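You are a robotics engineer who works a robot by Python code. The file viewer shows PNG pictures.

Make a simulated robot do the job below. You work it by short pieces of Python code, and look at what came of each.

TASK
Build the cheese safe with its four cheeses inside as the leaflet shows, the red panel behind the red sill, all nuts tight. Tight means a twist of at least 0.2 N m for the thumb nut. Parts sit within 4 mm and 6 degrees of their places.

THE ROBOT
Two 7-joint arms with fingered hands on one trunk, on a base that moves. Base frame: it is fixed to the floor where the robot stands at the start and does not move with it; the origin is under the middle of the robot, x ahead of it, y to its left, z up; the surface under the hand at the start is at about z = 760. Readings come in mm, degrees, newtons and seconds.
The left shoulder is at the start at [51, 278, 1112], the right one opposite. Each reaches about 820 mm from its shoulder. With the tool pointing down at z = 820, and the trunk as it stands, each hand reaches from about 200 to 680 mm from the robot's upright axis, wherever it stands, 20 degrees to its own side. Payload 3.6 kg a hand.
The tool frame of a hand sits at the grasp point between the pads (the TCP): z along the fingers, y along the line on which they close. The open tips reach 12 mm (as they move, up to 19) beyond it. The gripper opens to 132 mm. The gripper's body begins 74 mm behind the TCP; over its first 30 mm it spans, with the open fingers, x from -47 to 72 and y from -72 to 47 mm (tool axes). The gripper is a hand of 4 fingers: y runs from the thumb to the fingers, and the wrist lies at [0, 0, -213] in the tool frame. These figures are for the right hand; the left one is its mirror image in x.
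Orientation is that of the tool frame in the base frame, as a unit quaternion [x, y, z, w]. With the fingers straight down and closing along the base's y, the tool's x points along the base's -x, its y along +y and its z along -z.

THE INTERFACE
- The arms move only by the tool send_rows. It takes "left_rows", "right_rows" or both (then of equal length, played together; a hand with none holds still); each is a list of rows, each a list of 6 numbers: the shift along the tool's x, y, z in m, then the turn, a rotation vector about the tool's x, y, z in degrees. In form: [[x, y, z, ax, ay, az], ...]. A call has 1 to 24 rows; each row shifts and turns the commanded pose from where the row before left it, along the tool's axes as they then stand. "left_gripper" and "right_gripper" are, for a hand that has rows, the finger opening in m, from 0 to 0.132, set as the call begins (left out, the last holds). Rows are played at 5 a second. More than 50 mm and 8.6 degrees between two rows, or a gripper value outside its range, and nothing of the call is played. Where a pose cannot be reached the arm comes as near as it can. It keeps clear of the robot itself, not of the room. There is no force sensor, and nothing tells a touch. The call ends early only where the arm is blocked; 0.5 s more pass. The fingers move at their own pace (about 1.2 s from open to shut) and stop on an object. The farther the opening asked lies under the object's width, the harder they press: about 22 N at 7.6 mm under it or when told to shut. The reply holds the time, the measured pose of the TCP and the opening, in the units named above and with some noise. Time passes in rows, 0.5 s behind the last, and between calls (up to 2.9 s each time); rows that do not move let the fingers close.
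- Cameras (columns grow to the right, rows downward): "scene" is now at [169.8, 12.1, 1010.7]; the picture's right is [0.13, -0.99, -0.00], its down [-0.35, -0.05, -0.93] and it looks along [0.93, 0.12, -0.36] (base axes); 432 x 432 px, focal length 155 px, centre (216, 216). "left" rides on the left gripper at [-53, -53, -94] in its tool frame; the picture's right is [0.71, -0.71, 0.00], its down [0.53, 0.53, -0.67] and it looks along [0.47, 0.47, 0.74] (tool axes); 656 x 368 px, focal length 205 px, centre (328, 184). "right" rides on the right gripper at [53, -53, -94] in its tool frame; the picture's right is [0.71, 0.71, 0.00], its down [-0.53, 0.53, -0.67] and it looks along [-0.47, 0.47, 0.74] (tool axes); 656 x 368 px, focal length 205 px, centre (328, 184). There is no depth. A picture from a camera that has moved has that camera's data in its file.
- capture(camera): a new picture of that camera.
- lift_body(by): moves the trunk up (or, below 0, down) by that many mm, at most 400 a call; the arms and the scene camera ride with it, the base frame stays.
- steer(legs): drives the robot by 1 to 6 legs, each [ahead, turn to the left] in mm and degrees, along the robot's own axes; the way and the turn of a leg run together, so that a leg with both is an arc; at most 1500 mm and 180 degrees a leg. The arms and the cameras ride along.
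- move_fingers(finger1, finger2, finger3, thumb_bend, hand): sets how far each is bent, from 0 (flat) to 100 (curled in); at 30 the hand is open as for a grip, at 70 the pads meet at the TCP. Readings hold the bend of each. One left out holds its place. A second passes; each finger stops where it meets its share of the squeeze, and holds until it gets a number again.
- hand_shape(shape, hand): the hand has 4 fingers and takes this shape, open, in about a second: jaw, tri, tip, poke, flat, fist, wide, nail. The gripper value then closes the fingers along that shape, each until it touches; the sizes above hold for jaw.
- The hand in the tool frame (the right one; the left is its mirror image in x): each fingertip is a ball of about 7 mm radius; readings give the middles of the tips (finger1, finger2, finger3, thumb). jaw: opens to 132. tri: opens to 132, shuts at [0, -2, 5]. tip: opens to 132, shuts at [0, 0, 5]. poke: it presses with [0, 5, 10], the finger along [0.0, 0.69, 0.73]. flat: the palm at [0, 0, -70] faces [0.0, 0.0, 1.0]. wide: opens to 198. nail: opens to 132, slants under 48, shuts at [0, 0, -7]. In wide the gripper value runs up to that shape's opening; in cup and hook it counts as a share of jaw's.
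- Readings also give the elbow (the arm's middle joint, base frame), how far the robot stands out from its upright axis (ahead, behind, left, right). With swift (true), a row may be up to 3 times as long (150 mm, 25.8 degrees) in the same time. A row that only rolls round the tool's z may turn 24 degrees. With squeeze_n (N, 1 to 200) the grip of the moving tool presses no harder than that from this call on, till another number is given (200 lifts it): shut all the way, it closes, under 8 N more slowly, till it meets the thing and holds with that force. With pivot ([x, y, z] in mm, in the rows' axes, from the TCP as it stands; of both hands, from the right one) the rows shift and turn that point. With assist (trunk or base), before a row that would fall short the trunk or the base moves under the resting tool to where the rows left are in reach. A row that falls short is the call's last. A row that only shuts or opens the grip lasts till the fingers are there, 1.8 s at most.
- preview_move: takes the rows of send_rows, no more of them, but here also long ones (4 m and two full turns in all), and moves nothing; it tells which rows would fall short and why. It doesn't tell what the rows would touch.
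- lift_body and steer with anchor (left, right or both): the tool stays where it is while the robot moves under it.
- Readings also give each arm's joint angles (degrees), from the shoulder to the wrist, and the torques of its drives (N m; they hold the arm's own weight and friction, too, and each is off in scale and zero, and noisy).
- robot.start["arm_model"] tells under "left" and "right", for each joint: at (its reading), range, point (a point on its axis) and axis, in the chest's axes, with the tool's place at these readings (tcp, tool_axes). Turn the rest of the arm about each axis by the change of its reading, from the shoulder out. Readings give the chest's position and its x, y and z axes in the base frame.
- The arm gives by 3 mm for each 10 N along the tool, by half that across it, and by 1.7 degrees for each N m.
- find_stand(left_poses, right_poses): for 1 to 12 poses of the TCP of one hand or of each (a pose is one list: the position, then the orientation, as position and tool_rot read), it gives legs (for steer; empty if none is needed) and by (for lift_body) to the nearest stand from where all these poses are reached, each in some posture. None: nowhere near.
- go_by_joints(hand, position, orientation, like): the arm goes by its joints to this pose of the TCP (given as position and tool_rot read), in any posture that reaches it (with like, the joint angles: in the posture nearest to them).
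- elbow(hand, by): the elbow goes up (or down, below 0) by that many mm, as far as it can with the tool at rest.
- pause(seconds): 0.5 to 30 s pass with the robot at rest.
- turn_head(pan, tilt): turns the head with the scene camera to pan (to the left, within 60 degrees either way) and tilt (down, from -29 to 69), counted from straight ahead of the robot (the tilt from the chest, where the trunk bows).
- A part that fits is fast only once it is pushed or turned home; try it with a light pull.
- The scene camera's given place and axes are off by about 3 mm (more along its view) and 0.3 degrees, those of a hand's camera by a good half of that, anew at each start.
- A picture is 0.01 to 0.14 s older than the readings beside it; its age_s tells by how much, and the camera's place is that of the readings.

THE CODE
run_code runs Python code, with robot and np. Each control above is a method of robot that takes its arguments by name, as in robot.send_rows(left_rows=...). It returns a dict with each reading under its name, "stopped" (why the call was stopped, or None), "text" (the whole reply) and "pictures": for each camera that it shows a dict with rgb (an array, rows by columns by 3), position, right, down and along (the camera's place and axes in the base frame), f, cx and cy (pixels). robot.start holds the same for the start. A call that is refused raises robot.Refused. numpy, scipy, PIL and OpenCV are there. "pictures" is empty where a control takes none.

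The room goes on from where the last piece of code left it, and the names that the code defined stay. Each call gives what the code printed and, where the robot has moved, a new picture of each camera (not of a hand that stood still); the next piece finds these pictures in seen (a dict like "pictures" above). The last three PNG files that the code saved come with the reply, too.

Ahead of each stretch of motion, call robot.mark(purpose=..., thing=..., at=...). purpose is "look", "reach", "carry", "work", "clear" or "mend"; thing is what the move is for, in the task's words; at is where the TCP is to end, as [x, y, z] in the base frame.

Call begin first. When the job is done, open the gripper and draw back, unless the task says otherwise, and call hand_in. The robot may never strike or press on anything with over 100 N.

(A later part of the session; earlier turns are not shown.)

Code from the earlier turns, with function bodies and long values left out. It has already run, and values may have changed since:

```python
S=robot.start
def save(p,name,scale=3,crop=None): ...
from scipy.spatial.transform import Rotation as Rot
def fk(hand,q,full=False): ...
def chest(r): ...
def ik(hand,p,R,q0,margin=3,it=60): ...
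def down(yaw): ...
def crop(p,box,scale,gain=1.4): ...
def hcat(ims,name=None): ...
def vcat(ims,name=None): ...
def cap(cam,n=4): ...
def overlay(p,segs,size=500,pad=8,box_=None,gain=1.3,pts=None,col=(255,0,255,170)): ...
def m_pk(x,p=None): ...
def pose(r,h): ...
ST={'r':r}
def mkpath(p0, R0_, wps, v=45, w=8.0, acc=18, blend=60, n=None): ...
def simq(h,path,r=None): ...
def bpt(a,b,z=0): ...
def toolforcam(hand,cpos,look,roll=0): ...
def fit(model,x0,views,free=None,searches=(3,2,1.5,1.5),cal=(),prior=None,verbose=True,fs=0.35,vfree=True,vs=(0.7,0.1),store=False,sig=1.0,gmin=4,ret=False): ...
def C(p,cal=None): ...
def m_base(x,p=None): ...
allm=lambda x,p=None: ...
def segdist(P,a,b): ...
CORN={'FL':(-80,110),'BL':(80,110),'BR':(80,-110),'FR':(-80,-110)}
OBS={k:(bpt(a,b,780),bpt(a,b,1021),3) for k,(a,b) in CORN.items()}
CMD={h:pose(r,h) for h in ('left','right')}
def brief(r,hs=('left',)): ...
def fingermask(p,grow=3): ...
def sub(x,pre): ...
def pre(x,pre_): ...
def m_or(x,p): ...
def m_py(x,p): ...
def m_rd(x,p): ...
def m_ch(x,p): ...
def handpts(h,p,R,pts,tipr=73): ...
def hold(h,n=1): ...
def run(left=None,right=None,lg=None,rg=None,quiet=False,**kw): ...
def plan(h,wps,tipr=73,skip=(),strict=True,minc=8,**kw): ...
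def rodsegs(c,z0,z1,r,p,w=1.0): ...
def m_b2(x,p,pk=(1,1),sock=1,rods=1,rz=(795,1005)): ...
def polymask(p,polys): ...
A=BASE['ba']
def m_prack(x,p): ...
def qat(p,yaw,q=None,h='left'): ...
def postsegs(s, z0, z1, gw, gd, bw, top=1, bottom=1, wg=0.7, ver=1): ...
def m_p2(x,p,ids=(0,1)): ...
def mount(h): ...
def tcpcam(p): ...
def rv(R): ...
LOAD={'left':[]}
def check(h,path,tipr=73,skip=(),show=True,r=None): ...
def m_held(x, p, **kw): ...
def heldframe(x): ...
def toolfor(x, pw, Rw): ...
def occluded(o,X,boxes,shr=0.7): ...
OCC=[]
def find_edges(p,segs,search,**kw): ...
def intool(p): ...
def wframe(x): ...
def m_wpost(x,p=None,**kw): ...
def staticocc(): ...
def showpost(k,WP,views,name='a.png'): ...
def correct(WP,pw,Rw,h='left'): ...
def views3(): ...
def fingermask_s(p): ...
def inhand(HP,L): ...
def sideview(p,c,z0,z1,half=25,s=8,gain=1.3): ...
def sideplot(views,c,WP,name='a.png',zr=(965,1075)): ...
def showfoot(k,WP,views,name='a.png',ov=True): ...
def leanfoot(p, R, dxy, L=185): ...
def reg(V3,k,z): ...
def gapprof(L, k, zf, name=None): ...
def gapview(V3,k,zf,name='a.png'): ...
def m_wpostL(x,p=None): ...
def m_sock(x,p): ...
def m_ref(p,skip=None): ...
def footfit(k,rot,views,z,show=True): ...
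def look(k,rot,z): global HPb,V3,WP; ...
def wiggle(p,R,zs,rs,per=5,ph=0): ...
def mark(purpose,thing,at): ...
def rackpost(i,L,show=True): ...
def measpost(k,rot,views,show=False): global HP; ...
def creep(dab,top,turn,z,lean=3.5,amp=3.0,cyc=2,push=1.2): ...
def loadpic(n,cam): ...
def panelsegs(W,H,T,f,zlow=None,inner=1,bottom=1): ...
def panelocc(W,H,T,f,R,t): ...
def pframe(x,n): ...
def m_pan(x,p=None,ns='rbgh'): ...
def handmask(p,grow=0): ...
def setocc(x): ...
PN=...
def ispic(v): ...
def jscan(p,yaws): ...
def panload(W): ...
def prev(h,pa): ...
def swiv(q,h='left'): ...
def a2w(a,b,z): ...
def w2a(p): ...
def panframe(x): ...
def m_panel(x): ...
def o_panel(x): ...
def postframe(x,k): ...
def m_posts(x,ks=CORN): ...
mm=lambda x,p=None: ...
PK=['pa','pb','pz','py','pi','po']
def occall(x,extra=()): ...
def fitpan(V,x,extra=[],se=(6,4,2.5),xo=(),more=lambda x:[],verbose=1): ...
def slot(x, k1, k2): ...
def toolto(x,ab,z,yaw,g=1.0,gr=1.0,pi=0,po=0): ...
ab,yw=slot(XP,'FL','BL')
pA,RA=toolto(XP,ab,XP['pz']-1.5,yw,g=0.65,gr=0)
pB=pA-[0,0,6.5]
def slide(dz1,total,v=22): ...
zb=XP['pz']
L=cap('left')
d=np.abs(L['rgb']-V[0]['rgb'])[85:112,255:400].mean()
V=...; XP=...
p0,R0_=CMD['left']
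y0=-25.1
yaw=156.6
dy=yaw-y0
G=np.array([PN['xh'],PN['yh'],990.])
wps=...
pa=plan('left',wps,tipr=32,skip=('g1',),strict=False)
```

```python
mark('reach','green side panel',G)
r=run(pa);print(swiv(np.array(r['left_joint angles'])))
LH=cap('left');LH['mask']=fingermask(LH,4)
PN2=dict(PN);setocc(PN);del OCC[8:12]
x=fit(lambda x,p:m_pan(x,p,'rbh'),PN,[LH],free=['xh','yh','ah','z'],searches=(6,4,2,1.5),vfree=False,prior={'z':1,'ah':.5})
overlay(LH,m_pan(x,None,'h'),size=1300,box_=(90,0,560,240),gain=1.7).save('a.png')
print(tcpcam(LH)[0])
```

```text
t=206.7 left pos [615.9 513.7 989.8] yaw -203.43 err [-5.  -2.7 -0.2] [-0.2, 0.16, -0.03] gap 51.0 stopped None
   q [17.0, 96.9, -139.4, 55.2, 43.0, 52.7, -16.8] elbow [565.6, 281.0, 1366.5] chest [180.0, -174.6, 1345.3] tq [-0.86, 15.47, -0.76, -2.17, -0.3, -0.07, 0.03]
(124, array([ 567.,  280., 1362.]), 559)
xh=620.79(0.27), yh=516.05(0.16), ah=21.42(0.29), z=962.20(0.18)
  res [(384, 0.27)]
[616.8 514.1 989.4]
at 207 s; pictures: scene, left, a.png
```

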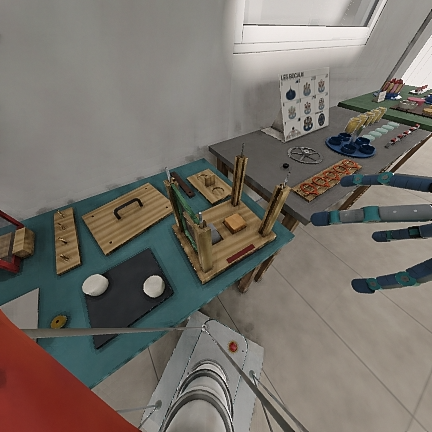

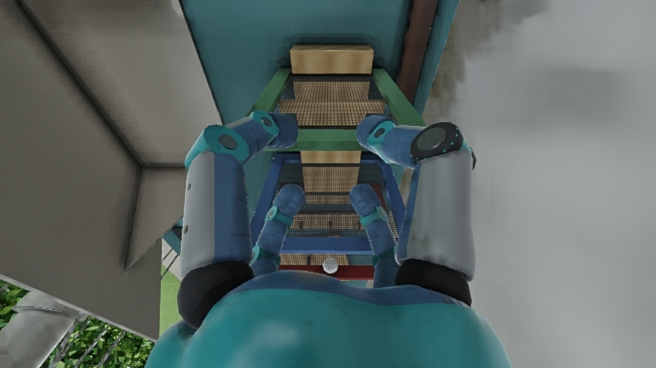

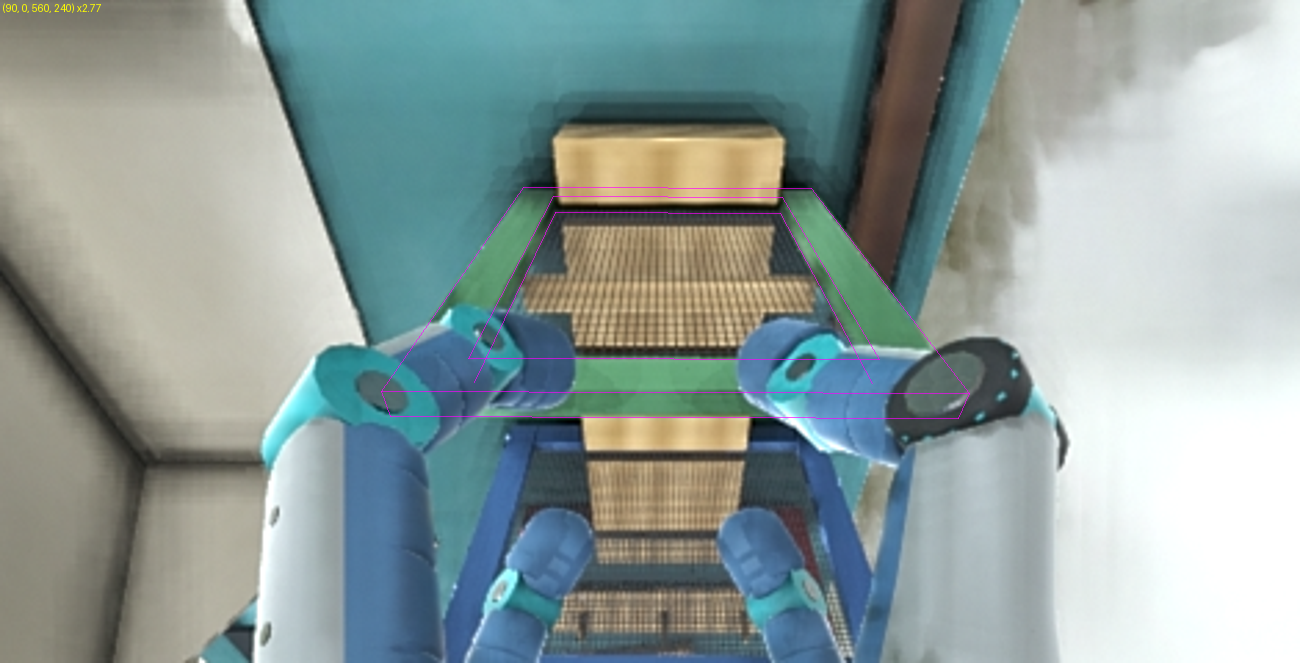

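```python
def resync(h='left',cam=None,wz=1):
    p,R=pose(ST['r'],h)
    if cam is not None:p=(p+tcpcam(cam)[0])/2
    c=CMD[h][0].copy();c[:2]=p[:2];c[2]+=wz*(p[2]-c[2]);CMD[h]=(c,CMD[h][1])
resync('left',LH,0)
p0,R0_=CMD['left']
tgt=np.array([620.6,515.9,956.5])
mark('reach','green side panel',tgt)
run(mkpath(p0,R0_,[(np.r_[tgt[:2],978],None,20,10),(tgt,None,14)]),quiet=True)
r=run([(tgt,R0_)],lg=8)
print(r['left_fingertips'],r['left_bend'])
LH2=cap('left')
LOAD['left']=panload(143);OBS.pop('g2')
p0,R0_=CMD['left'];T2=bpt(0,-110,1221);y0=156.6;yaw=A-45;dy=yaw-y0
wps=[(np.r_[p0[:2],1010],None,14,0),(np.r_[p0[:2],1180],None,35,15),([715,250,1190],(down(y0+dy*.3),dy*.3),None,80),([730,-60,1245],(down(y0+dy*.65),dy*.35),None,100),(np.r_[T2[:2],1242],(down(yaw),dy*.35),None,10),(T2,None)]
pa=plan('left',wps,tipr=12,v=42,acc=13,strict=False)
o=simq('left',pa)
for k in range(0,len(pa),3):print(np.round(pa[k][0]),np.round(o[k][0]),np.round(o[k][2][3]))
```

```text
t=209.4 left pos [621.6 517.6 955.3] yaw -203.43 err [ 1.   1.7 -1.2] [-0.09, 0.14, -0.03] gap 13.6 stopped None
   q [8.0, 90.2, -131.7, 47.3, 44.7, 53.0, -14.2] elbow [563.2, 282.4, 1326.2] chest [180.8, -174.7, 1347.8] tq [-1.99, 15.48, -0.65, -2.57, -0.2, 0.05, 0.02]
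[[-11.6, 0.1, 4.2], [0.9, 10.4, 4.2], [10.7, 0.4, 3.9], [0.0, -11.0, 3.7]] [68.0, 68.0, 68.0, 66.0]
left 36 rows; ik err 159.6 end q [-65.5 146.5  74.7 111.2 -68.6  45.6 -19.6] elbow [ 629.1   68.7 1506.8] near {'blue': (32, 'load', 12), 'red': (33, 'load', 13), 'BR': (12, 'load', 35), 'FR': (12, 'load', 35)}
[621. 516. 963.] [  10.   92. -132.   50.   43.   52.  -14.] [ 564.  282. 1337.]
[ 621.  516. 1005.] [  15.   99. -134.   55.   38.   52.  -14.] [ 563.  281. 1376.]
[ 621.  516. 1084.] [  24.  113. -133.   61.   20.   54.   -7.] [ 542.  280. 1444.]
[ 624.  505. 1180.] [  23.  128. -119.   65.    1.   61.    2.] [ 503.  270. 1509.]
[ 665.  390. 1185.] [ 16. 139. -93.  91. -18.  50.   3.] [ 482.  237. 1561.]
[ 704.  274. 1190.] [ 11. 143. -72. 105. -30.  47.   5.] [ 484.  213. 1581.]
[ 719.  159. 1206.] [  8. 144. -51. 114. -38.  49.   6.] [ 489.  196. 1591.]
[ 725.   43. 1227.] [  0. 141. -23. 116. -45.  56.   8.] [ 516.  182. 1584.]
[ 721.  -73. 1241.] [-22. 143.  11. 111. -44.  60.   1.] [ 557.  130. 1580.]
[ 696. -195. 1244.] [-55. 146.  59. 101. -57.  72.   3.] [ 615.   73. 1530.]
[ 665. -316. 1243.] [-66. 146.  76. 105. -65.  64.  -6.] [ 629.   69. 1507.]
[ 637. -428. 1242.] [-66. 146.  77. 110. -67.  49. -19.] [ 629.   68. 1508.]
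at 209 s; pictures: scene, left
```

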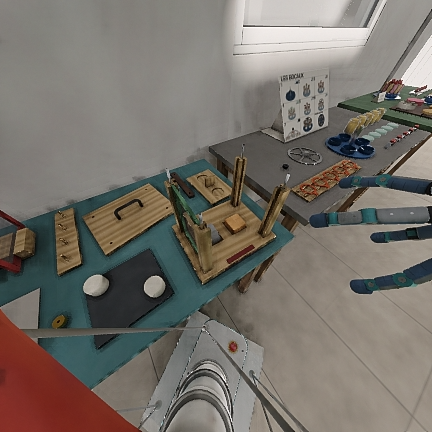

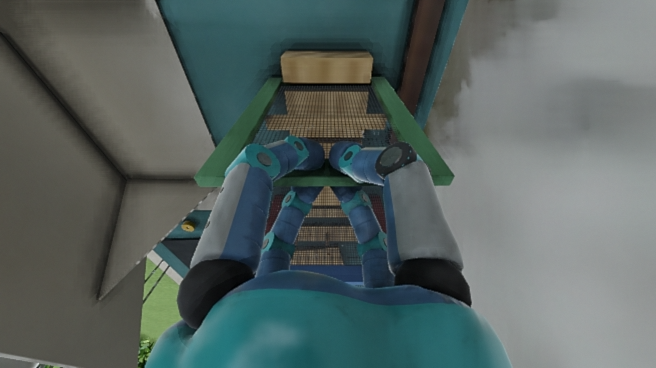

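```python
mark('carry','green side panel',T2)
wps=[(np.r_[p0[:2],1010],None,14,0),(np.r_[p0[:2],1180],None,35,15),([735,260,1180],(down(y0+dy*.3),dy*.3),None,80),([770,40,1180],(down(y0+dy*.55),dy*.25))]
pa=plan('left',wps,tipr=12,v=42,acc=13)
r=run(pa);print(swiv(np.array(r['left_joint angles'])))
wps=[([740,-90,1245],(down(y0+dy*.72),dy*.17),None,100),(np.r_[T2[:2],1242],(down(yaw),dy*.28),None,10),(T2,None)]
pa=plan('left',wps,tipr=12,v=42,acc=13)
r=run(pa)
V=views3()
for p,n in zip(V,'LPR'): save(p,n+'.png',2)
```

```text
left 24 rows; ik err 0.3 end q [-18.1 121.9   0.3 106.1 -62.7  64.9  13.7] elbow [ 571.1  219.3 1503. ] near {'blue': (27, 'load', 13), 'red': (27, 'load', 13)}
t=215.4 left pos [ 774.4   41.3 1180.8] yaw 56.21 err [4.4 1.3 0.8] [-0.26, -0.01, 0.14] gap 13.6 stopped None
   q [-18.8, 132.2, -7.3, 105.4, -51.0, 56.3, 5.9] elbow [564.3, 184.8, 1540.9] chest [182.2, -175.9, 1345.5] tq [5.92, 8.14, 5.57, -2.38, -0.16, 0.12, -0.01]
(49, array([ 565.,  186., 1538.]), 410)
left 17 rows; ik err 158.3 end q [-65.5 146.5  75.1 111.2 -68.5  46.  -19.5] elbow [ 630.4   67.5 1504.6] near {'BR': (12, 'load', 16), 'FR': (12, 'load', 16)}
  preview: left hand would fall short: row 10, 11, 12, 13, 14, 15, 16 (row 10: joint 1, 2 at its end (1 is at the shoulder); short by 38.0 mm and 5.0 degrees; another posture of the arm reaches the last pose; with assist the robot looks for a place from which the rows are in reach)
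Traceback (most recent call last):
  File "code122", line 6, in <module>
    pa=plan('left',wps,tipr=12,v=42,acc=13)
  File "code22", line 25, in plan
    assert 'every row' in t,'not in reach'
           ^^^^^^^^^^^^^^^^
AssertionError: not in reach
at 215 s; pictures: scene, left
```

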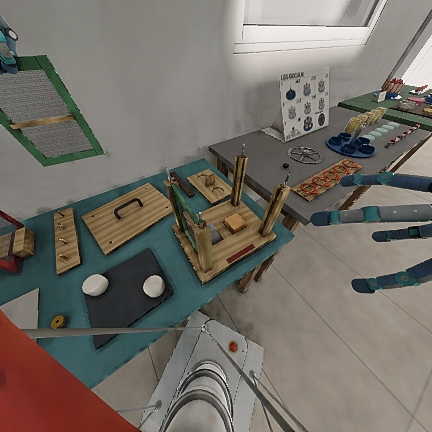

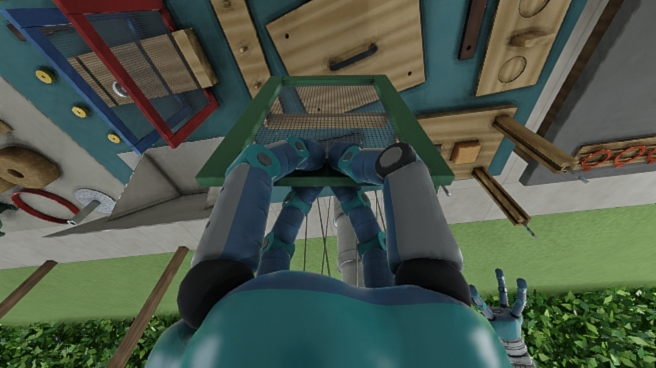

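```python
LM=cap('left');PM=cap('scene')
r=robot.elbow(hand='left',by=-190);ST['r']=r;print(r['stopped'],r['left_joint angles'],r['left_elbow'],r['left_position'],swiv(np.array(r['left_joint angles'])))
print([l for l in r['text'].split('\n') if l.split(':')[0] not in S])
resync('left')
pa=plan('left',wps,tipr=12,v=42,acc=13)
r=run(pa)
V=views3()
for p,n in zip(V,'LPR'): save(p,n+'.png',2)
```

```text
None [-23.0, 113.5, 12.6, 105.2, -69.8, 73.6, 16.9] [574.3, 241.6, 1465.4] [774.0, 41.1, 1181.1] (25, array([ 574.,  243., 1464.]), 411)
['left hand out of reach, approached as far as the arm can: row 1']
left 17 rows; ik err 159.1 end q [-65.5 146.5  74.8 111.2 -68.6  45.7 -19.5] elbow [ 629.7   68.1 1506.6] near {'BR': (12, 'load', 16), 'FR': (12, 'load', 16)}
  preview: left hand would fall short: row 10, 11, 12, 13, 14, 15, 16 (row 10: joint 1, 2 at its end (1 is at the shoulder); short by 38.0 mm and 5.0 degrees; another posture of the arm reaches the last pose; with assist the robot looks for a place from which the rows are in reach)
Traceback (most recent call last):
  File "code123", line 5, in <module>
    pa=plan('left',wps,tipr=12,v=42,acc=13)
  File "code22", line 25, in plan
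    assert 'every row' in t,'not in reach'
           ^^^^^^^^^^^^^^^^
AssertionError: not in reach
at 217 s; pictures: scene
```

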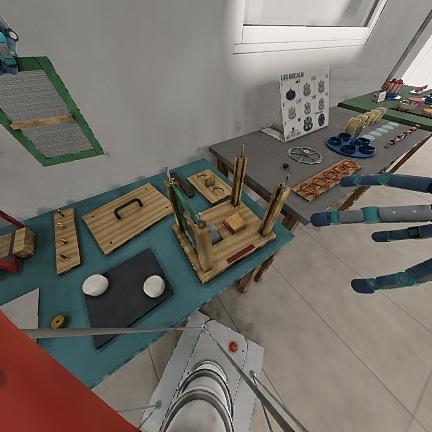

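```python
yc=y0+dy*.55
for pm in ([790,20,1140],[790,20,1110],[790,10,1080],[770,0,1100]):
    wps=[(pm,None,None,30),([770,-120,1245],(down(y0+dy*.72),dy*.17),None,60),(np.r_[T2[:2],1242],(down(yaw),dy*.28),None,10),(T2,None)]
    print(pm);pa=plan('left',wps,tipr=12,v=42,acc=13,strict=False)
    o=simq('left',pa);print([tuple(np.round(o[k][0][:3]).astype(int).tolist()) for k in range(0,len(pa),2)])
```

```text
[790, 20, 1140]
left 17 rows; ik err 159.1 end q [-65.5 146.5  74.8 111.2 -68.6  45.7 -19.5] elbow [ 629.7   68.1 1506.6] near {'BR': (12, 'load', 16), 'FR': (12, 'load', 16)}
  preview: left hand would fall short: row 9, 10, 11, 12, 13, 14, 15, 16 (row 9: joint 1, 2 at its end (1 is at the shoulder); short by 4.0 mm and 0.0 degrees; another posture of the arm reaches the last pose; with assist the robot looks for a place from which the rows are in reach)
[(-27, 118, 12), (-44, 131, 18), (-43, 137, 26), (-45, 146, 35), (-66, 146, 70), (-66, 146, 74), (-66, 146, 76), (-66, 146, 77), (-66, 146, 75)]
[790, 20, 1110]
left 18 rows; ik err 159.1 end q [-65.5 146.5  74.8 111.2 -68.6  45.7 -19.5] elbow [ 629.7   68.1 1506.6] near {'BR': (12, 'load', 17), 'FR': (12, 'load', 17)}
  preview: left hand would fall short: row 10, 11, 12, 13, 14, 15, 16, 17 (row 10: joint 1, 2 at its end (1 is at the shoulder); short by 5.0 mm and 1.0 degrees; another posture of the arm reaches the last pose; with assist the robot looks for a place from which the rows are in reach)
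[(-27, 118, 12), (-46, 129, 17), (-47, 136, 24), (-44, 142, 31), (-53, 146, 50), (-66, 146, 72), (-66, 146, 75), (-66, 146, 77), (-66, 146, 76)]
[790, 10, 1080]
left 19 rows; ik err 159.1 end q [-65.5 146.5  74.8 111.2 -68.6  45.7 -19.5] elbow [ 629.7   68.1 1506.6] near {'BR': (12, 'load', 18), 'FR': (12, 'load', 18)}
  preview: left hand would fall short: row 11, 12, 13, 14, 15, 16, 17, 18 (row 11: joint 1, 2 at its end (1 is at the shoulder); short by 4.0 mm and 1.0 degrees; another posture of the arm reaches the last pose; with assist the robot looks for a place from which the rows are in reach)
[(-27, 118, 12), (-46, 129, 16), (-54, 137, 23), (-47, 139, 28), (-45, 146, 36), (-66, 146, 70), (-66, 146, 74), (-66, 146, 76), (-66, 146, 77), (-66, 146, 75)]
[770, 0, 1100]
left 18 rows; ik err 159.1 end q [-65.5 146.5  74.8 111.2 -68.6  45.7 -19.5] elbow [ 629.7   68.1 1506.6] near {'BR': (12, 'load', 17), 'FR': (12, 'load', 17)}
  preview: left hand would fall short: row 11, 12, 13, 14, 15, 16, 17 (row 11: joint 1, 2 at its end (1 is at the shoulder); short by 42.0 mm and 6.0 degrees; another posture of the arm reaches the last pose; with assist the robot looks for a place from which the rows are in reach)
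[(-27, 117, 12), (-44, 129, 16), (-48, 136, 24), (-45, 141, 31), (-52, 146, 49), (-66, 146, 72), (-66, 146, 75), (-66, 146, 77), (-66, 146, 76)]
at 217 s; pictures: scene
```

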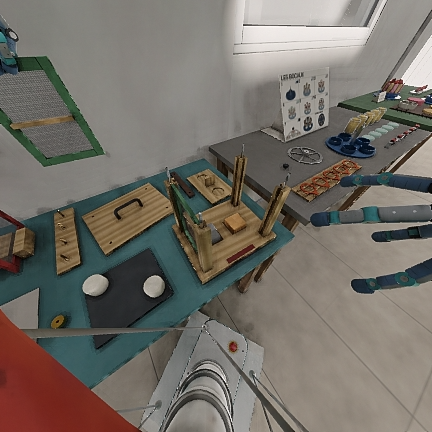

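```python
cp,cR=chest(ST['r'])
def ikw(p,R,q0,h='left'):
    cp,cR=chest(ST['r']);return ik(h,cR.T@(np.array(p,float)-cp),cR.T@R,q0,margin=2,it=300)
def jline(q0,q1,h='left',n=11,show=True):
    cp,cR=chest(ST['r']);out=[]
    for f in np.linspace(0,1,n):
        pp,RR,pts,_=fk(h,q0+(q1-q0)*f,True);p=cp+cR@pp;R=cR@RR;out.append((p,R))
        if show:print(np.round(p),'tilt',round(np.degrees(np.arccos(-R[2,2])),1),'foot',np.round(p+R[:,2]*190),'elbow',np.round(cp+cR@pts[3]))
    return out
q0=np.array(ST['r']['left_joint angles'])
q1,e=ikw(np.r_[T2[:2],1242],down(A-45),[87,28,-64,71,-93,98,-20]);print(q1,e);jline(q0,q1);
for pv,yv,lk in [([760,-60,1235],35,[45,85,-35,110,-80,92,20]),([750,-100,1245],25,[55,75,-40,105,-80,95,20])]:
    q1,e=ikw(pv,down(yv),lk);print(pv,q1,e);jline(q0,q1,n=7)
```

```text
[ 90.9  28.  -62.1  69.4 -90.2 101.9 -18.5] 0.021566620254190413
[ 773.   41. 1184.] tilt 0.6 foot [773.  40. 994.] elbow [ 574.  241. 1467.]
[ 788.   46. 1177.] tilt 6.4 foot [788.  25. 988.] elbow [ 574.  260. 1427.]
[ 798.   32. 1160.] tilt 12.4 foot [792.  -9. 975.] elbow [ 584.  263. 1383.]
[ 804.   -4. 1142.] tilt 18.1 foot [788. -61. 961.] elbow [ 602.  247. 1340.]
[ 804.  -58. 1128.] tilt 22.8 foot [ 775. -126.  953.] elbow [ 626.  214. 1306.]
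[ 797. -126. 1124.] tilt 25.9 foot [ 753. -197.  953.] elbow [ 652.  165. 1284.]
[ 779. -200. 1131.] tilt 26.7 foot [ 725. -266.  961.] elbow [ 674.  105. 1278.]
[ 752. -273. 1149.] tilt 24.6 foot [ 693. -326.  977.] elbow [ 687.   39. 1289.]
[ 717. -338. 1176.] tilt 19.4 foot [ 664. -373.  997.] elbow [ 688.  -30. 1314.]
[ 677. -393. 1207.] tilt 11.2 foot [ 644. -409. 1021.] elbow [ 674.  -95. 1352.]
[ 635. -435. 1242.] tilt 0.5 foot [ 635. -435. 1052.] elbow [ 644. -152. 1396.]
[760, -60, 1235] [ 49.4  90.  -34.1 108.3 -80.6 100.1  15.8] 0.054337658971411115
[ 773.   41. 1184.] tilt 0.6 foot [773.  40. 994.] elbow [ 574.  241. 1467.]
[ 772.   41. 1192.] tilt 1.5 foot [ 772.   36. 1002.] elbow [ 573.  251. 1451.]
[ 771.   32. 1196.] tilt 2.5 foot [ 768.   24. 1007.] elbow [ 579.  254. 1432.]
[ 769.   16. 1201.] tilt 3.3 foot [ 764.    6. 1011.] elbow [ 589.  251. 1415.]
[ 766.   -6. 1208.] tilt 3.4 foot [ 760.  -15. 1018.] elbow [ 604.  239. 1401.]
[ 763.  -32. 1219.] tilt 2.5 foot [ 759.  -38. 1029.] elbow [ 622.  221. 1393.]
[ 760.  -60. 1235.] tilt 0.5 foot [ 760.  -60. 1045.] elbow [ 640.  198. 1393.]
[750, -100, 1245] [ 57.9  83.9 -38.9 107.9 -81.2 103.3  12.1] 0.27329610109622887
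[ 773.   41. 1184.] tilt 0.6 foot [773.  40. 994.] elbow [ 574.  241. 1467.]
[ 772.   39. 1191.] tilt 2.2 foot [ 770.   32. 1001.] elbow [ 574.  253. 1446.]
[ 769.   26. 1194.] tilt 4.0 foot [ 764.   14. 1005.] elbow [ 582.  255. 1422.]
[ 766.    2. 1199.] tilt 5.4 foot [ 757.  -13. 1009.] elbow [ 597.  247. 1401.]
[ 762.  -29. 1207.] tilt 5.5 foot [ 751.  -44. 1018.] elbow [ 617.  228. 1386.]
[ 757.  -64. 1222.] tilt 3.9 foot [ 748.  -73. 1033.] elbow [ 639.  200. 1381.]
[ 750. -100. 1245.] tilt 0.5 foot [ 750. -100. 1055.] elbow [ 659.  166. 1388.]
at 217 s; pictures: none, as the robot has not moved
```

```python
pv=np.array([750,-100,1245.]);Rv=down(25)
r=robot.go_by_joints(hand='left',position=pv.tolist(),orientation=Rot.from_matrix(Rv).as_quat().tolist(),like=q1.tolist());ST['r']=r
print(r['stopped'],r['left_joint angles'],r['left_position'],r['left_elbow'],r['clock'])
CMD['left']=(pv,Rv);print(pose(r,'left')[0]-pv,rv(pose(r,'left')[1]@Rv.T))
wps=[(np.r_[T2[:2],1242],down(A-45),None,10),(T2,None)]
pa=plan('left',wps,tipr=12,v=42,acc=13)
r=run(pa)
V=views3()
for p,n in zip(V,'LPR'): save(p,n+'.png',2)
```

```text
Traceback (most recent call last):
  File "code126", line 2, in <module>
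    r=robot.go_by_joints(hand='left',position=pv.tolist(),orientation=Rot.from_matrix(Rv).as_quat().tolist(),like=q1.tolist());ST['r']=r
Refused: it found no way there; nothing moved
at 217 s; pictures: scene
```

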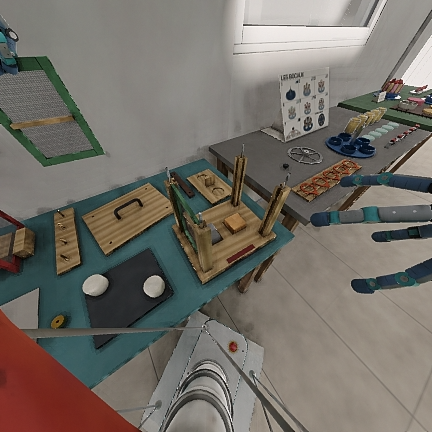

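```python
done=False
for pv,yv,lk in [([765,-50,1200],40,[42,88,-32,108,-83,95,20]),([775,0,1181],50,[25,92,-22,106,-84,90,20]),([774,41,1181],56.2,[5,95,-10,105,-84,88,20])]:
    pv=np.array(pv,float);Rv=down(yv);q1,e=ikw(pv,Rv,lk);print(pv,q1,e);jline(q0,q1,n=5)
    try:
        r=robot.go_by_joints(hand='left',position=pv.tolist(),orientation=Rot.from_matrix(Rv).as_quat().tolist(),like=q1.tolist());ST['r']=r;done=True
        print(r['stopped'],r['left_joint angles'],r['left_position'],r['left_elbow'],r['clock'])
        CMD['left']=(pv,Rv);print(pose(r,'left')[0]-pv,rv(pose(r,'left')[1]@Rv.T));break
    except robot.Refused as ex: print('refused',ex)
```

```text
[ 765.  -50. 1200.] [ 41.9  89.9 -32.  108.9 -83.6  96.   18.9] 0.2949732088575206
[ 773.   41. 1184.] tilt 0.6 foot [773.  40. 994.] elbow [ 574.  241. 1467.]
[ 772.   41. 1187.] tilt 1.6 foot [771.  36. 997.] elbow [ 575.  254. 1441.]
[ 770.   24. 1186.] tilt 2.6 foot [767.  16. 996.] elbow [ 587.  253. 1413.]
[ 768.   -9. 1189.] tilt 2.4 foot [763. -15. 999.] elbow [ 609.  237. 1390.]
[ 765.  -50. 1200.] tilt 0.5 foot [ 765.  -50. 1010.] elbow [ 635.  206. 1380.]
None [40.8, 89.2, -30.3, 108.9, -84.1, 97.1, 19.3] [764.1, -48.8, 1200.4] [634.6, 205.1, 1374.6] 219.6
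[-0.9  1.2  0.4] [0.2 0.2 0.1]
at 220 s; pictures: scene, left
```

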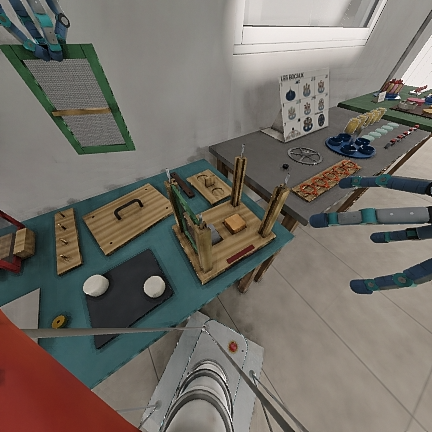

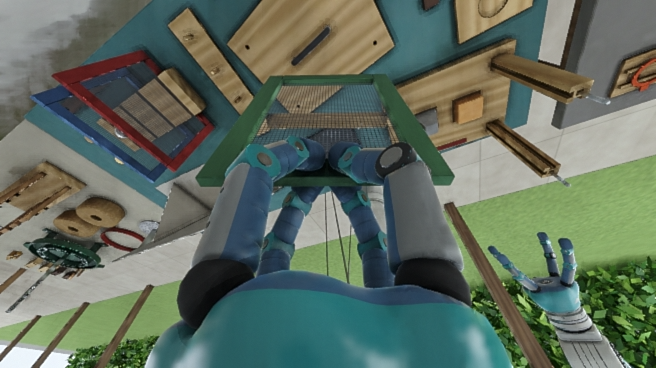

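```python
LM2=cap('left')
wps=[([748,-110,1245],down(28),None,40),(np.r_[T2[:2],1242],down(A-45),None,10),(T2,None)]
pa=plan('left',wps,tipr=12,v=42,acc=13)
r=run(pa)
V=views3()
XP=dict(XP,pa=0,pb=-110,pz=1221-186,py=180,pi=0,po=0)
hcat([overlay(V[0],mm(XP),size=900,box_=(180,0,470,200)),overlay(V[1],mm(XP),size=640,box_=(150,30,340,290))],'a.png')
overlay(V[2],mm(XP),size=900,box_=(200,0,450,300)).save('b.png')
```

```text
left 14 rows; ik err 0.2 end q [ 84.3  24.6 -53.6  70.  -99.7 106.3 -18.9] elbow [ 641.8 -155.9 1358. ] near {'BR': (12, 'load', 13), 'FR': (12, 'load', 13)}
t=222.9 left pos [ 636.4 -434.6 1221. ] yaw -26.35 err [1.3 0.6 0. ] [-0.09, 0.14, -0.16] gap 13.5 stopped None
   q [91.1, 29.1, -66.9, 70.8, -87.9, 97.4, -18.2] elbow [645.7, -145.2, 1395.3] chest [181.2, -174.2, 1349.1] tq [15.54, 4.84, 7.07, 1.08, -0.17, -0.01, 0.07]
at 223 s; pictures: scene, left, a.png, b.png
```

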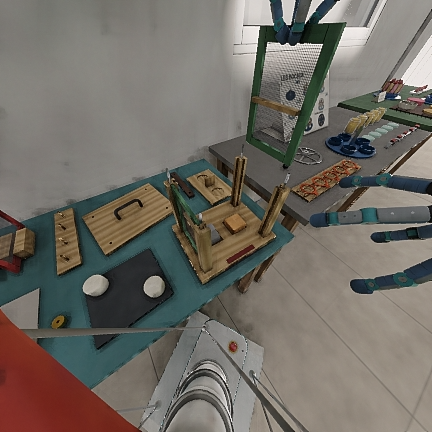

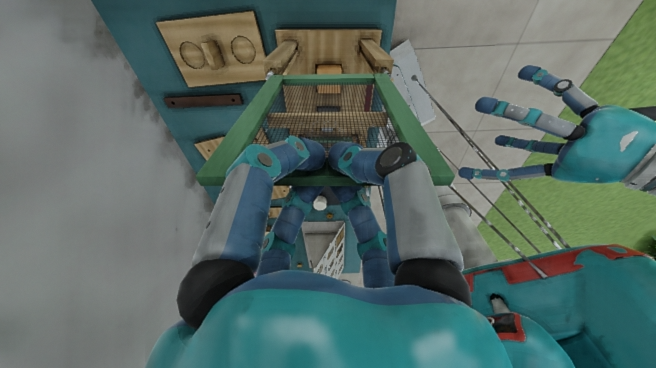

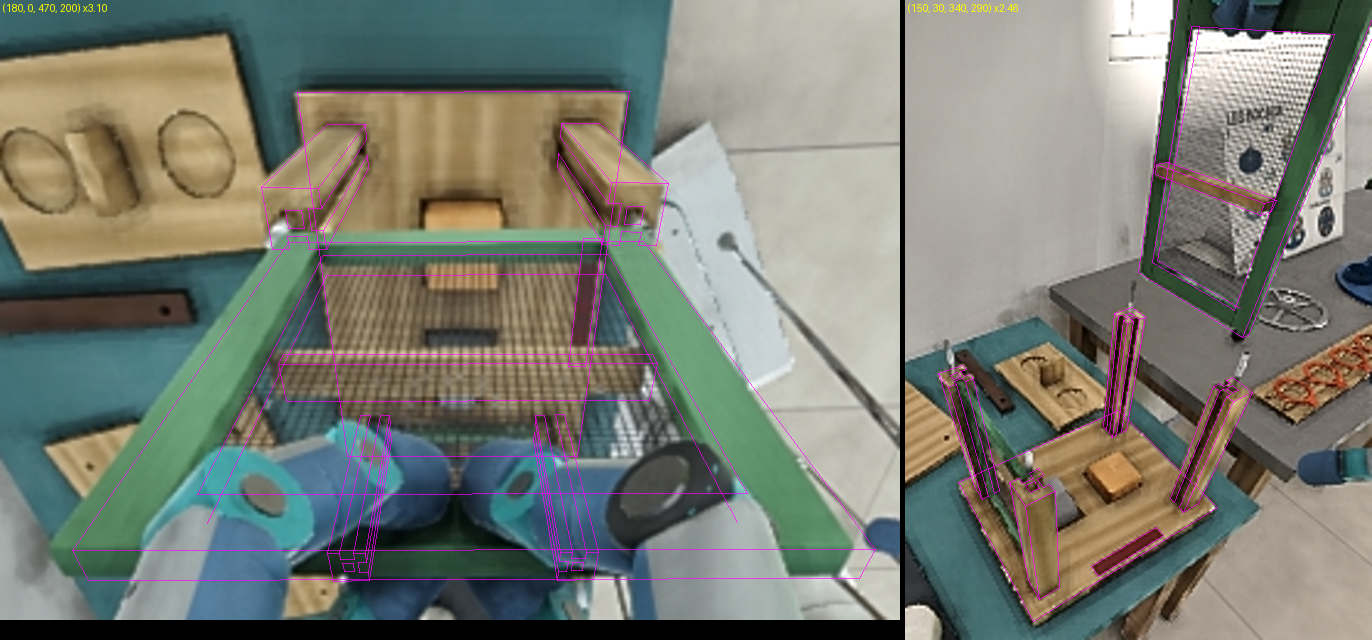

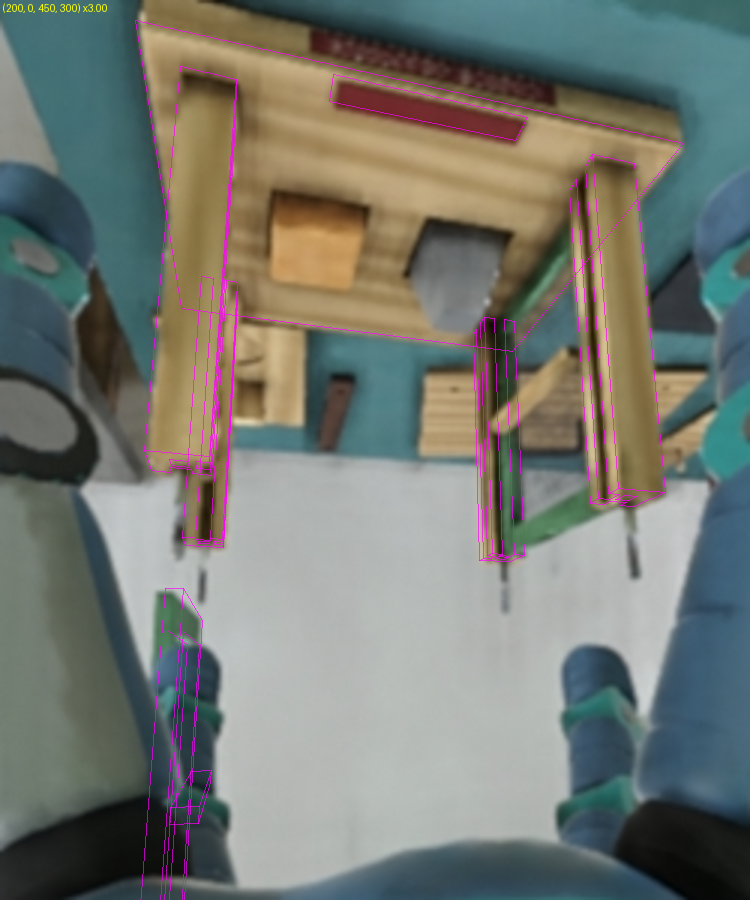

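```python
XL=dict(XP,pa=0.3,pb=109.6,pz=786.4,py=0,pi=0,po=0);XO=o_panel(XL)
XP.update(pa=3,pb=-114,po=1.0)
V2hi=V
XP=fitpan(V,XP,[],se=(8,5,3,2),xo=XO)
print(slot(XP,'BR','FR'))
def showp(V,x,bl=(250,45,410,105),br=(230,140,330,260),bs=(220,130,310,230)):
    m=mm(x)
    vcat([overlay(V[0],m,size=1200,box_=bl),crop(V[0],bl,1200/(bl[2]-bl[0]))]).save('b.png')
    hcat([overlay(V[2],m,size=700,box_=br),overlay(V[1],m,size=700,box_=bs)],'c.png')
hcat([overlay(V[0],mm(XP),size=900,box_=(180,0,470,200)),overlay(V[1],mm(XP),size=640,box_=(220,10,350,200))],'a.png')
showp(V,XP)
```

```text
pa=0.45(0.41), pb=-114.05(0.31), pz=1034.25(0.43), py=180.89(0.12), pi=-0.88(0.11), po=1.12(0.09), FLa=0.37(0.51), FLb=-0.59(0.40), FLa0=0.04(0.33), FLb0=-0.32(0.30), FLy=-0.36(0.60), BLa=0.06(0.70), BLb=0.13(0.47), BLa0=-0.07(0.38), BLb0=-0.06(0.35), BLy=0.13(0.83), BRa=0.61(0.43), BRb=0.52(0.33), BRa0=0.07(0.35), BRb0=0.39(0.31), BRy=-0.61(0.69), FRa=0.80(0.39), FRb=-0.46(0.30), FRa0=-0.03(0.33), FRb0=0.17(0.26), FRy=0.05(0.52), ph=980.96(0.29)
  res [(1344, 0.28), (1461, 0.18), (1687, 0.3)]
(array([   0.7, -110. ]), np.float64(-179.64693425202012))
at 223 s; pictures: a.png, b.png, c.png
```

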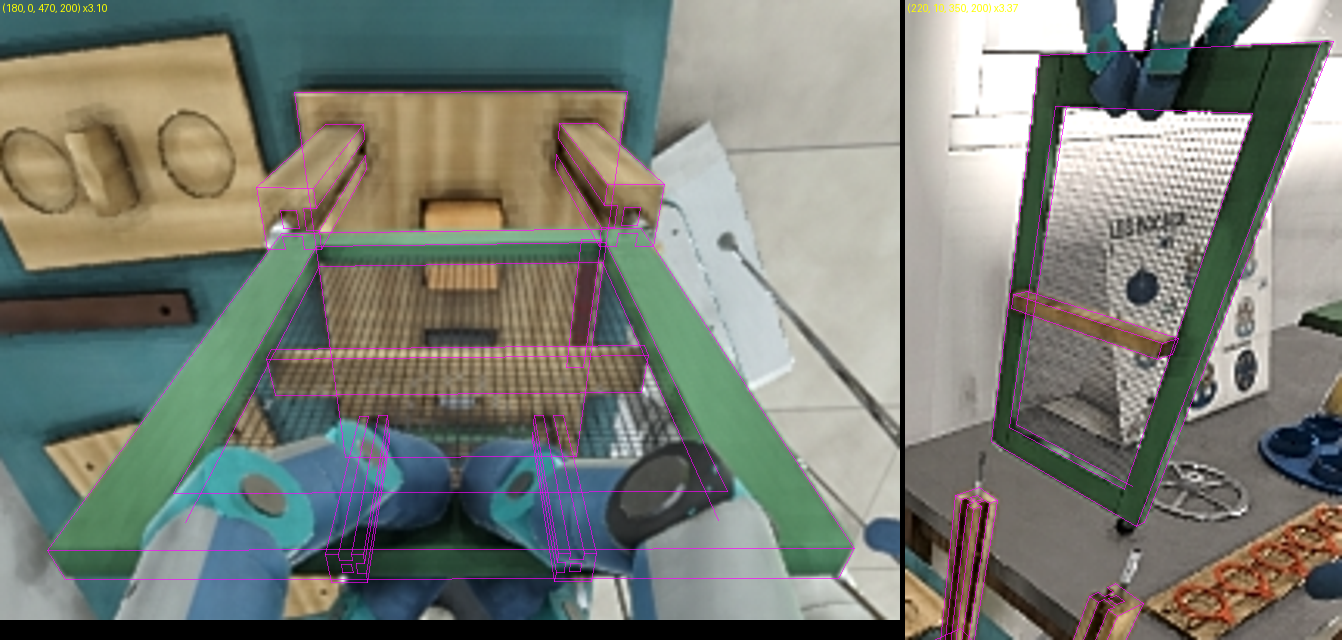

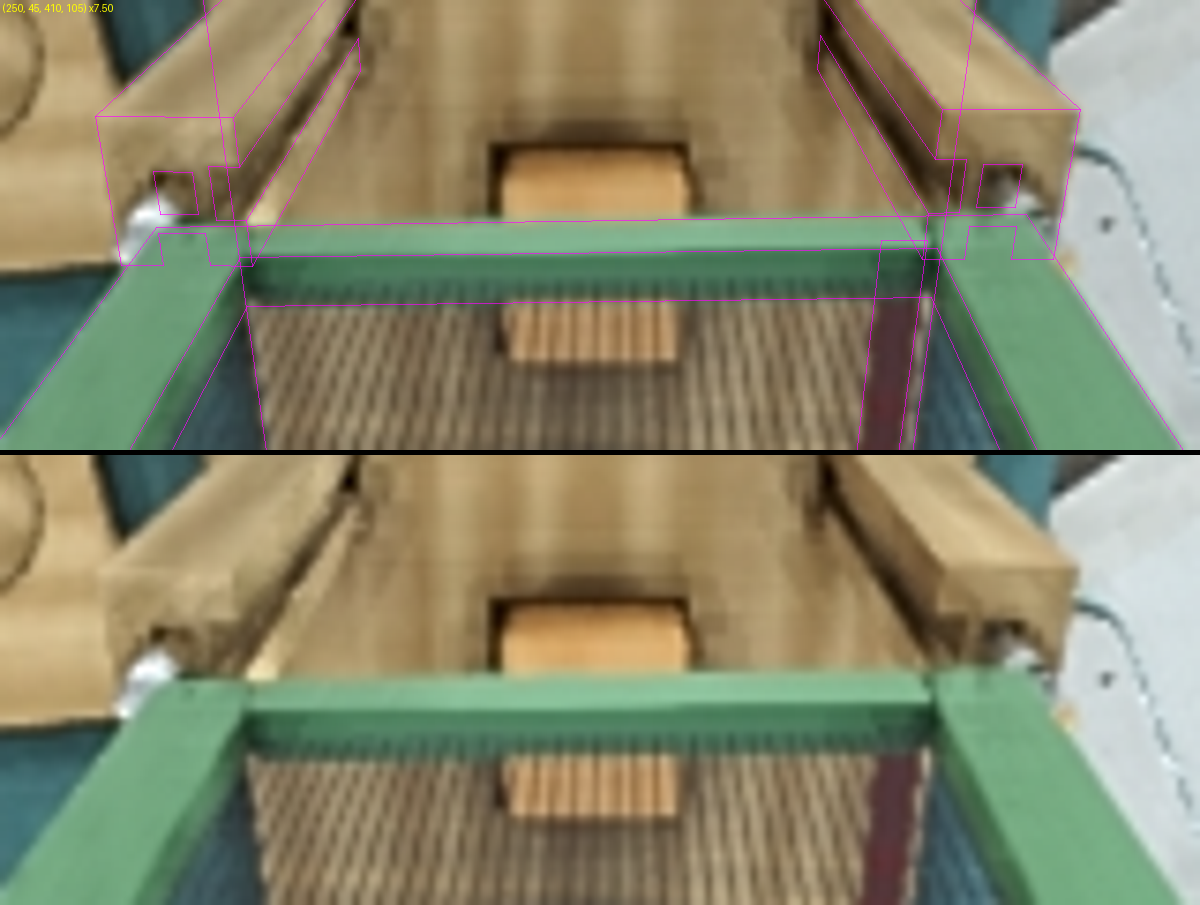

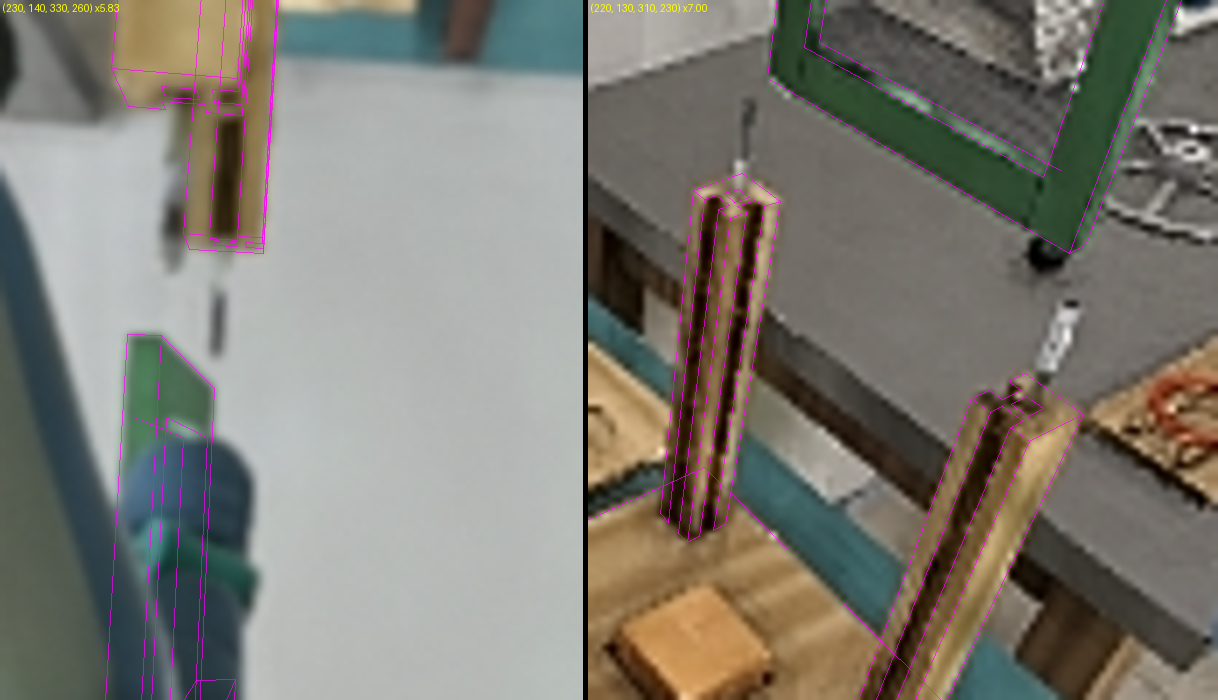

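```python
def step_to(k1,k2,z,g=1.0,gr=1.0,via=None):
    global XP,V
    ab,yw=slot(XP,k1,k2)
    pB,RB=toolto(XP,ab,z,yw,g,gr)
    if via:
        pA,RA=toolto(XP,ab,via,yw,g,gr);run(mkpath(*CMD['left'],[(pA,RA,8,4),(pB,RB,14)],acc=8))
    else: run(mkpath(*CMD['left'],[(pB,RB,4)],acc=4))
    V=views3()
    XP.update(pa=ab[0],pb=ab[1],pz=z)
    if gr:XP.update(py=XP['py']+(yw-XP['py']+180)%360-180,pi=0,po=0)
    remeasure(k1,k2)
def remeasure(k1,k2,se=(4,2.5)):
    global XP
    XP=fitpan(V,XP,[],se=se,xo=XO,more=MORE,verbose=0);ab,yw=slot(XP,k1,k2)
    print({k:round(XP[k],2) for k in PK},'slot',np.round(ab,2),round(yw%360,2),'off',np.round([XP['pa']-ab[0],XP['pb']-ab[1]],2),'span',round(np.hypot(*(np.array(CORN[k1],float)+[XP[k1+'a'],XP[k1+'b']]-CORN[k2]-[XP[k2+'a'],XP[k2+'b']])),2))
MORE=lambda x:[]
step_to('BR','FR',986,g=0.9,via=1026)
showp(V,XP)
```

```text
t=224.6 left pos [ 633.8 -435.8 1172.4] yaw -26.72 err [ 1.1  0.2 -0.4] [0.12, 0.23, 0.01] gap 13.2 stopped None
   q [87.5, 27.1, -69.7, 70.7, -90.5, 94.4, -18.3] elbow [643.8, -150.2, 1371.9] chest [181.2, -174.4, 1349.1] tq [15.71, 4.37, 6.71, 1.14, -0.28, -0.03, 0.04]
{'pa': -0.25, 'pb': -108.59, 'pz': 985.88, 'py': 180.44, 'pi': -0.22, 'po': -0.58} slot [   0.7 -109.8] 180.43 off [-0.9  1.2] span 159.8
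at 225 s; pictures: scene, left, b.png, c.png
```

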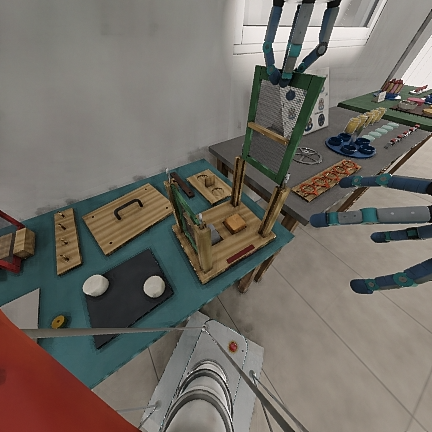

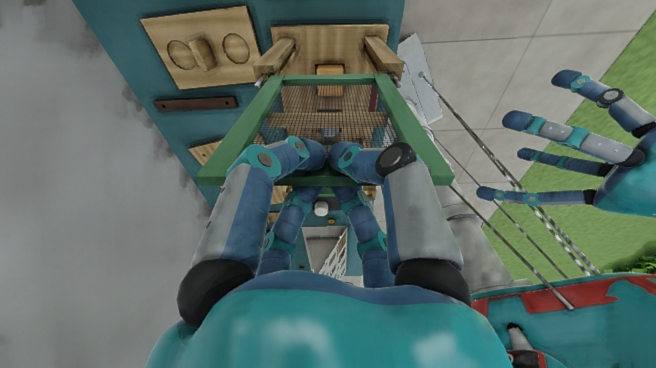

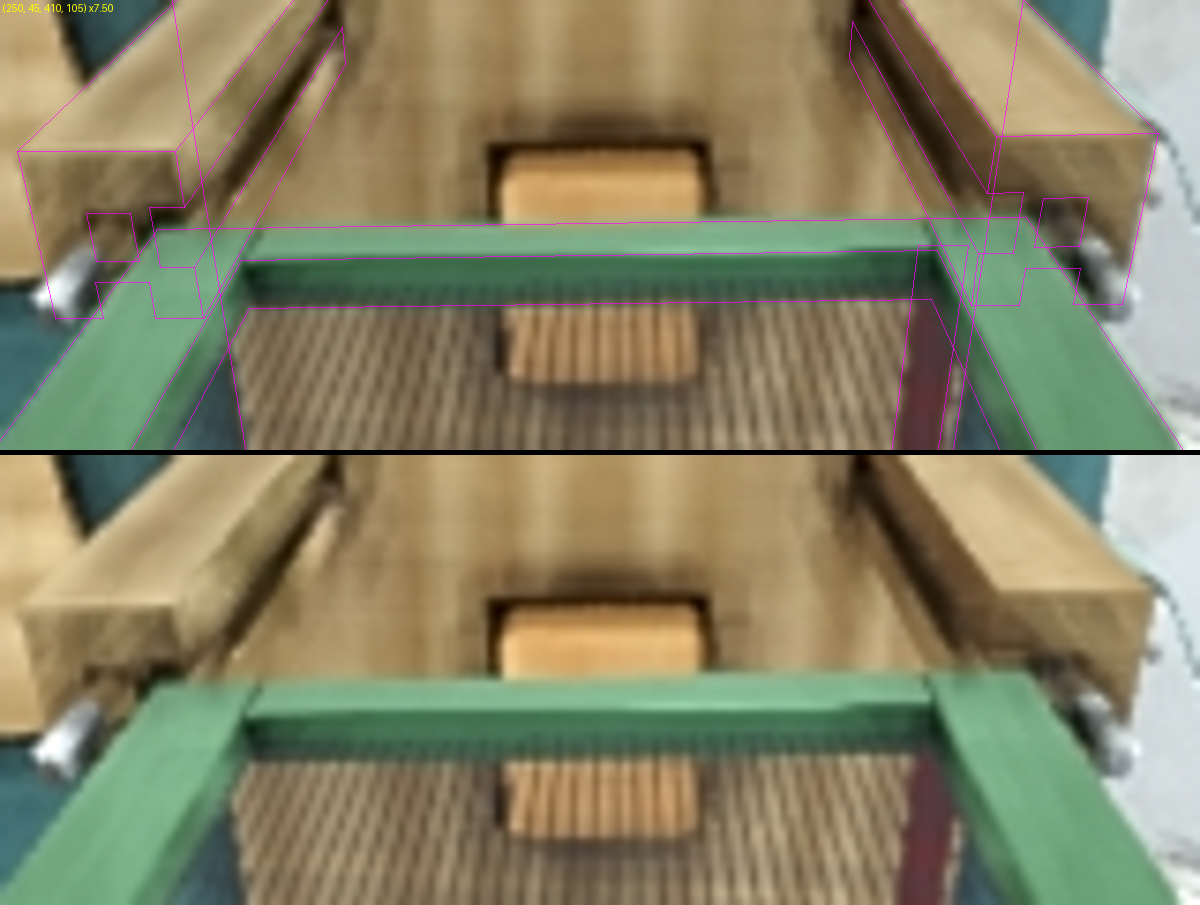

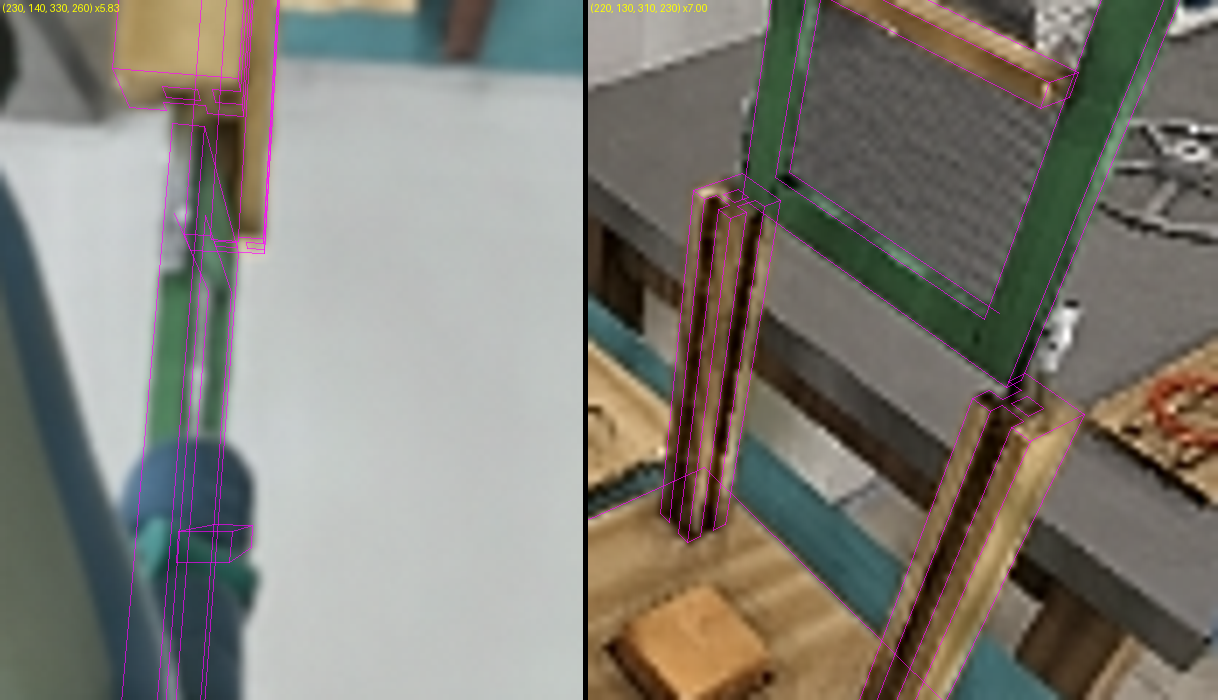

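```python
step_to('BR','FR',983.3,g=0.75,gr=0)
showp(V,XP)
```

```text
t=225.5 left pos [ 634.2 -436.8 1170.1] yaw -26.72 err [ 0.6 -0.1 -0.1] [0.12, 0.23, 0.01] gap 13.2 stopped None
   q [87.4, 26.9, -69.9, 70.3, -90.6, 94.1, -18.6] elbow [644.9, -154.3, 1368.7] chest [181.3, -174.3, 1349.1] tq [15.93, 4.15, 6.87, 0.94, -0.21, 0.06, 0.04]
{'pa': 0.12, 'pb': -110.34, 'pz': 983.04, 'py': 180.42, 'pi': -0.17, 'po': -0.35} slot [   0.6 -110.1] 180.39 off [-0.5 -0.2] span 160.02
at 225 s; pictures: scene, b.png, c.png
```

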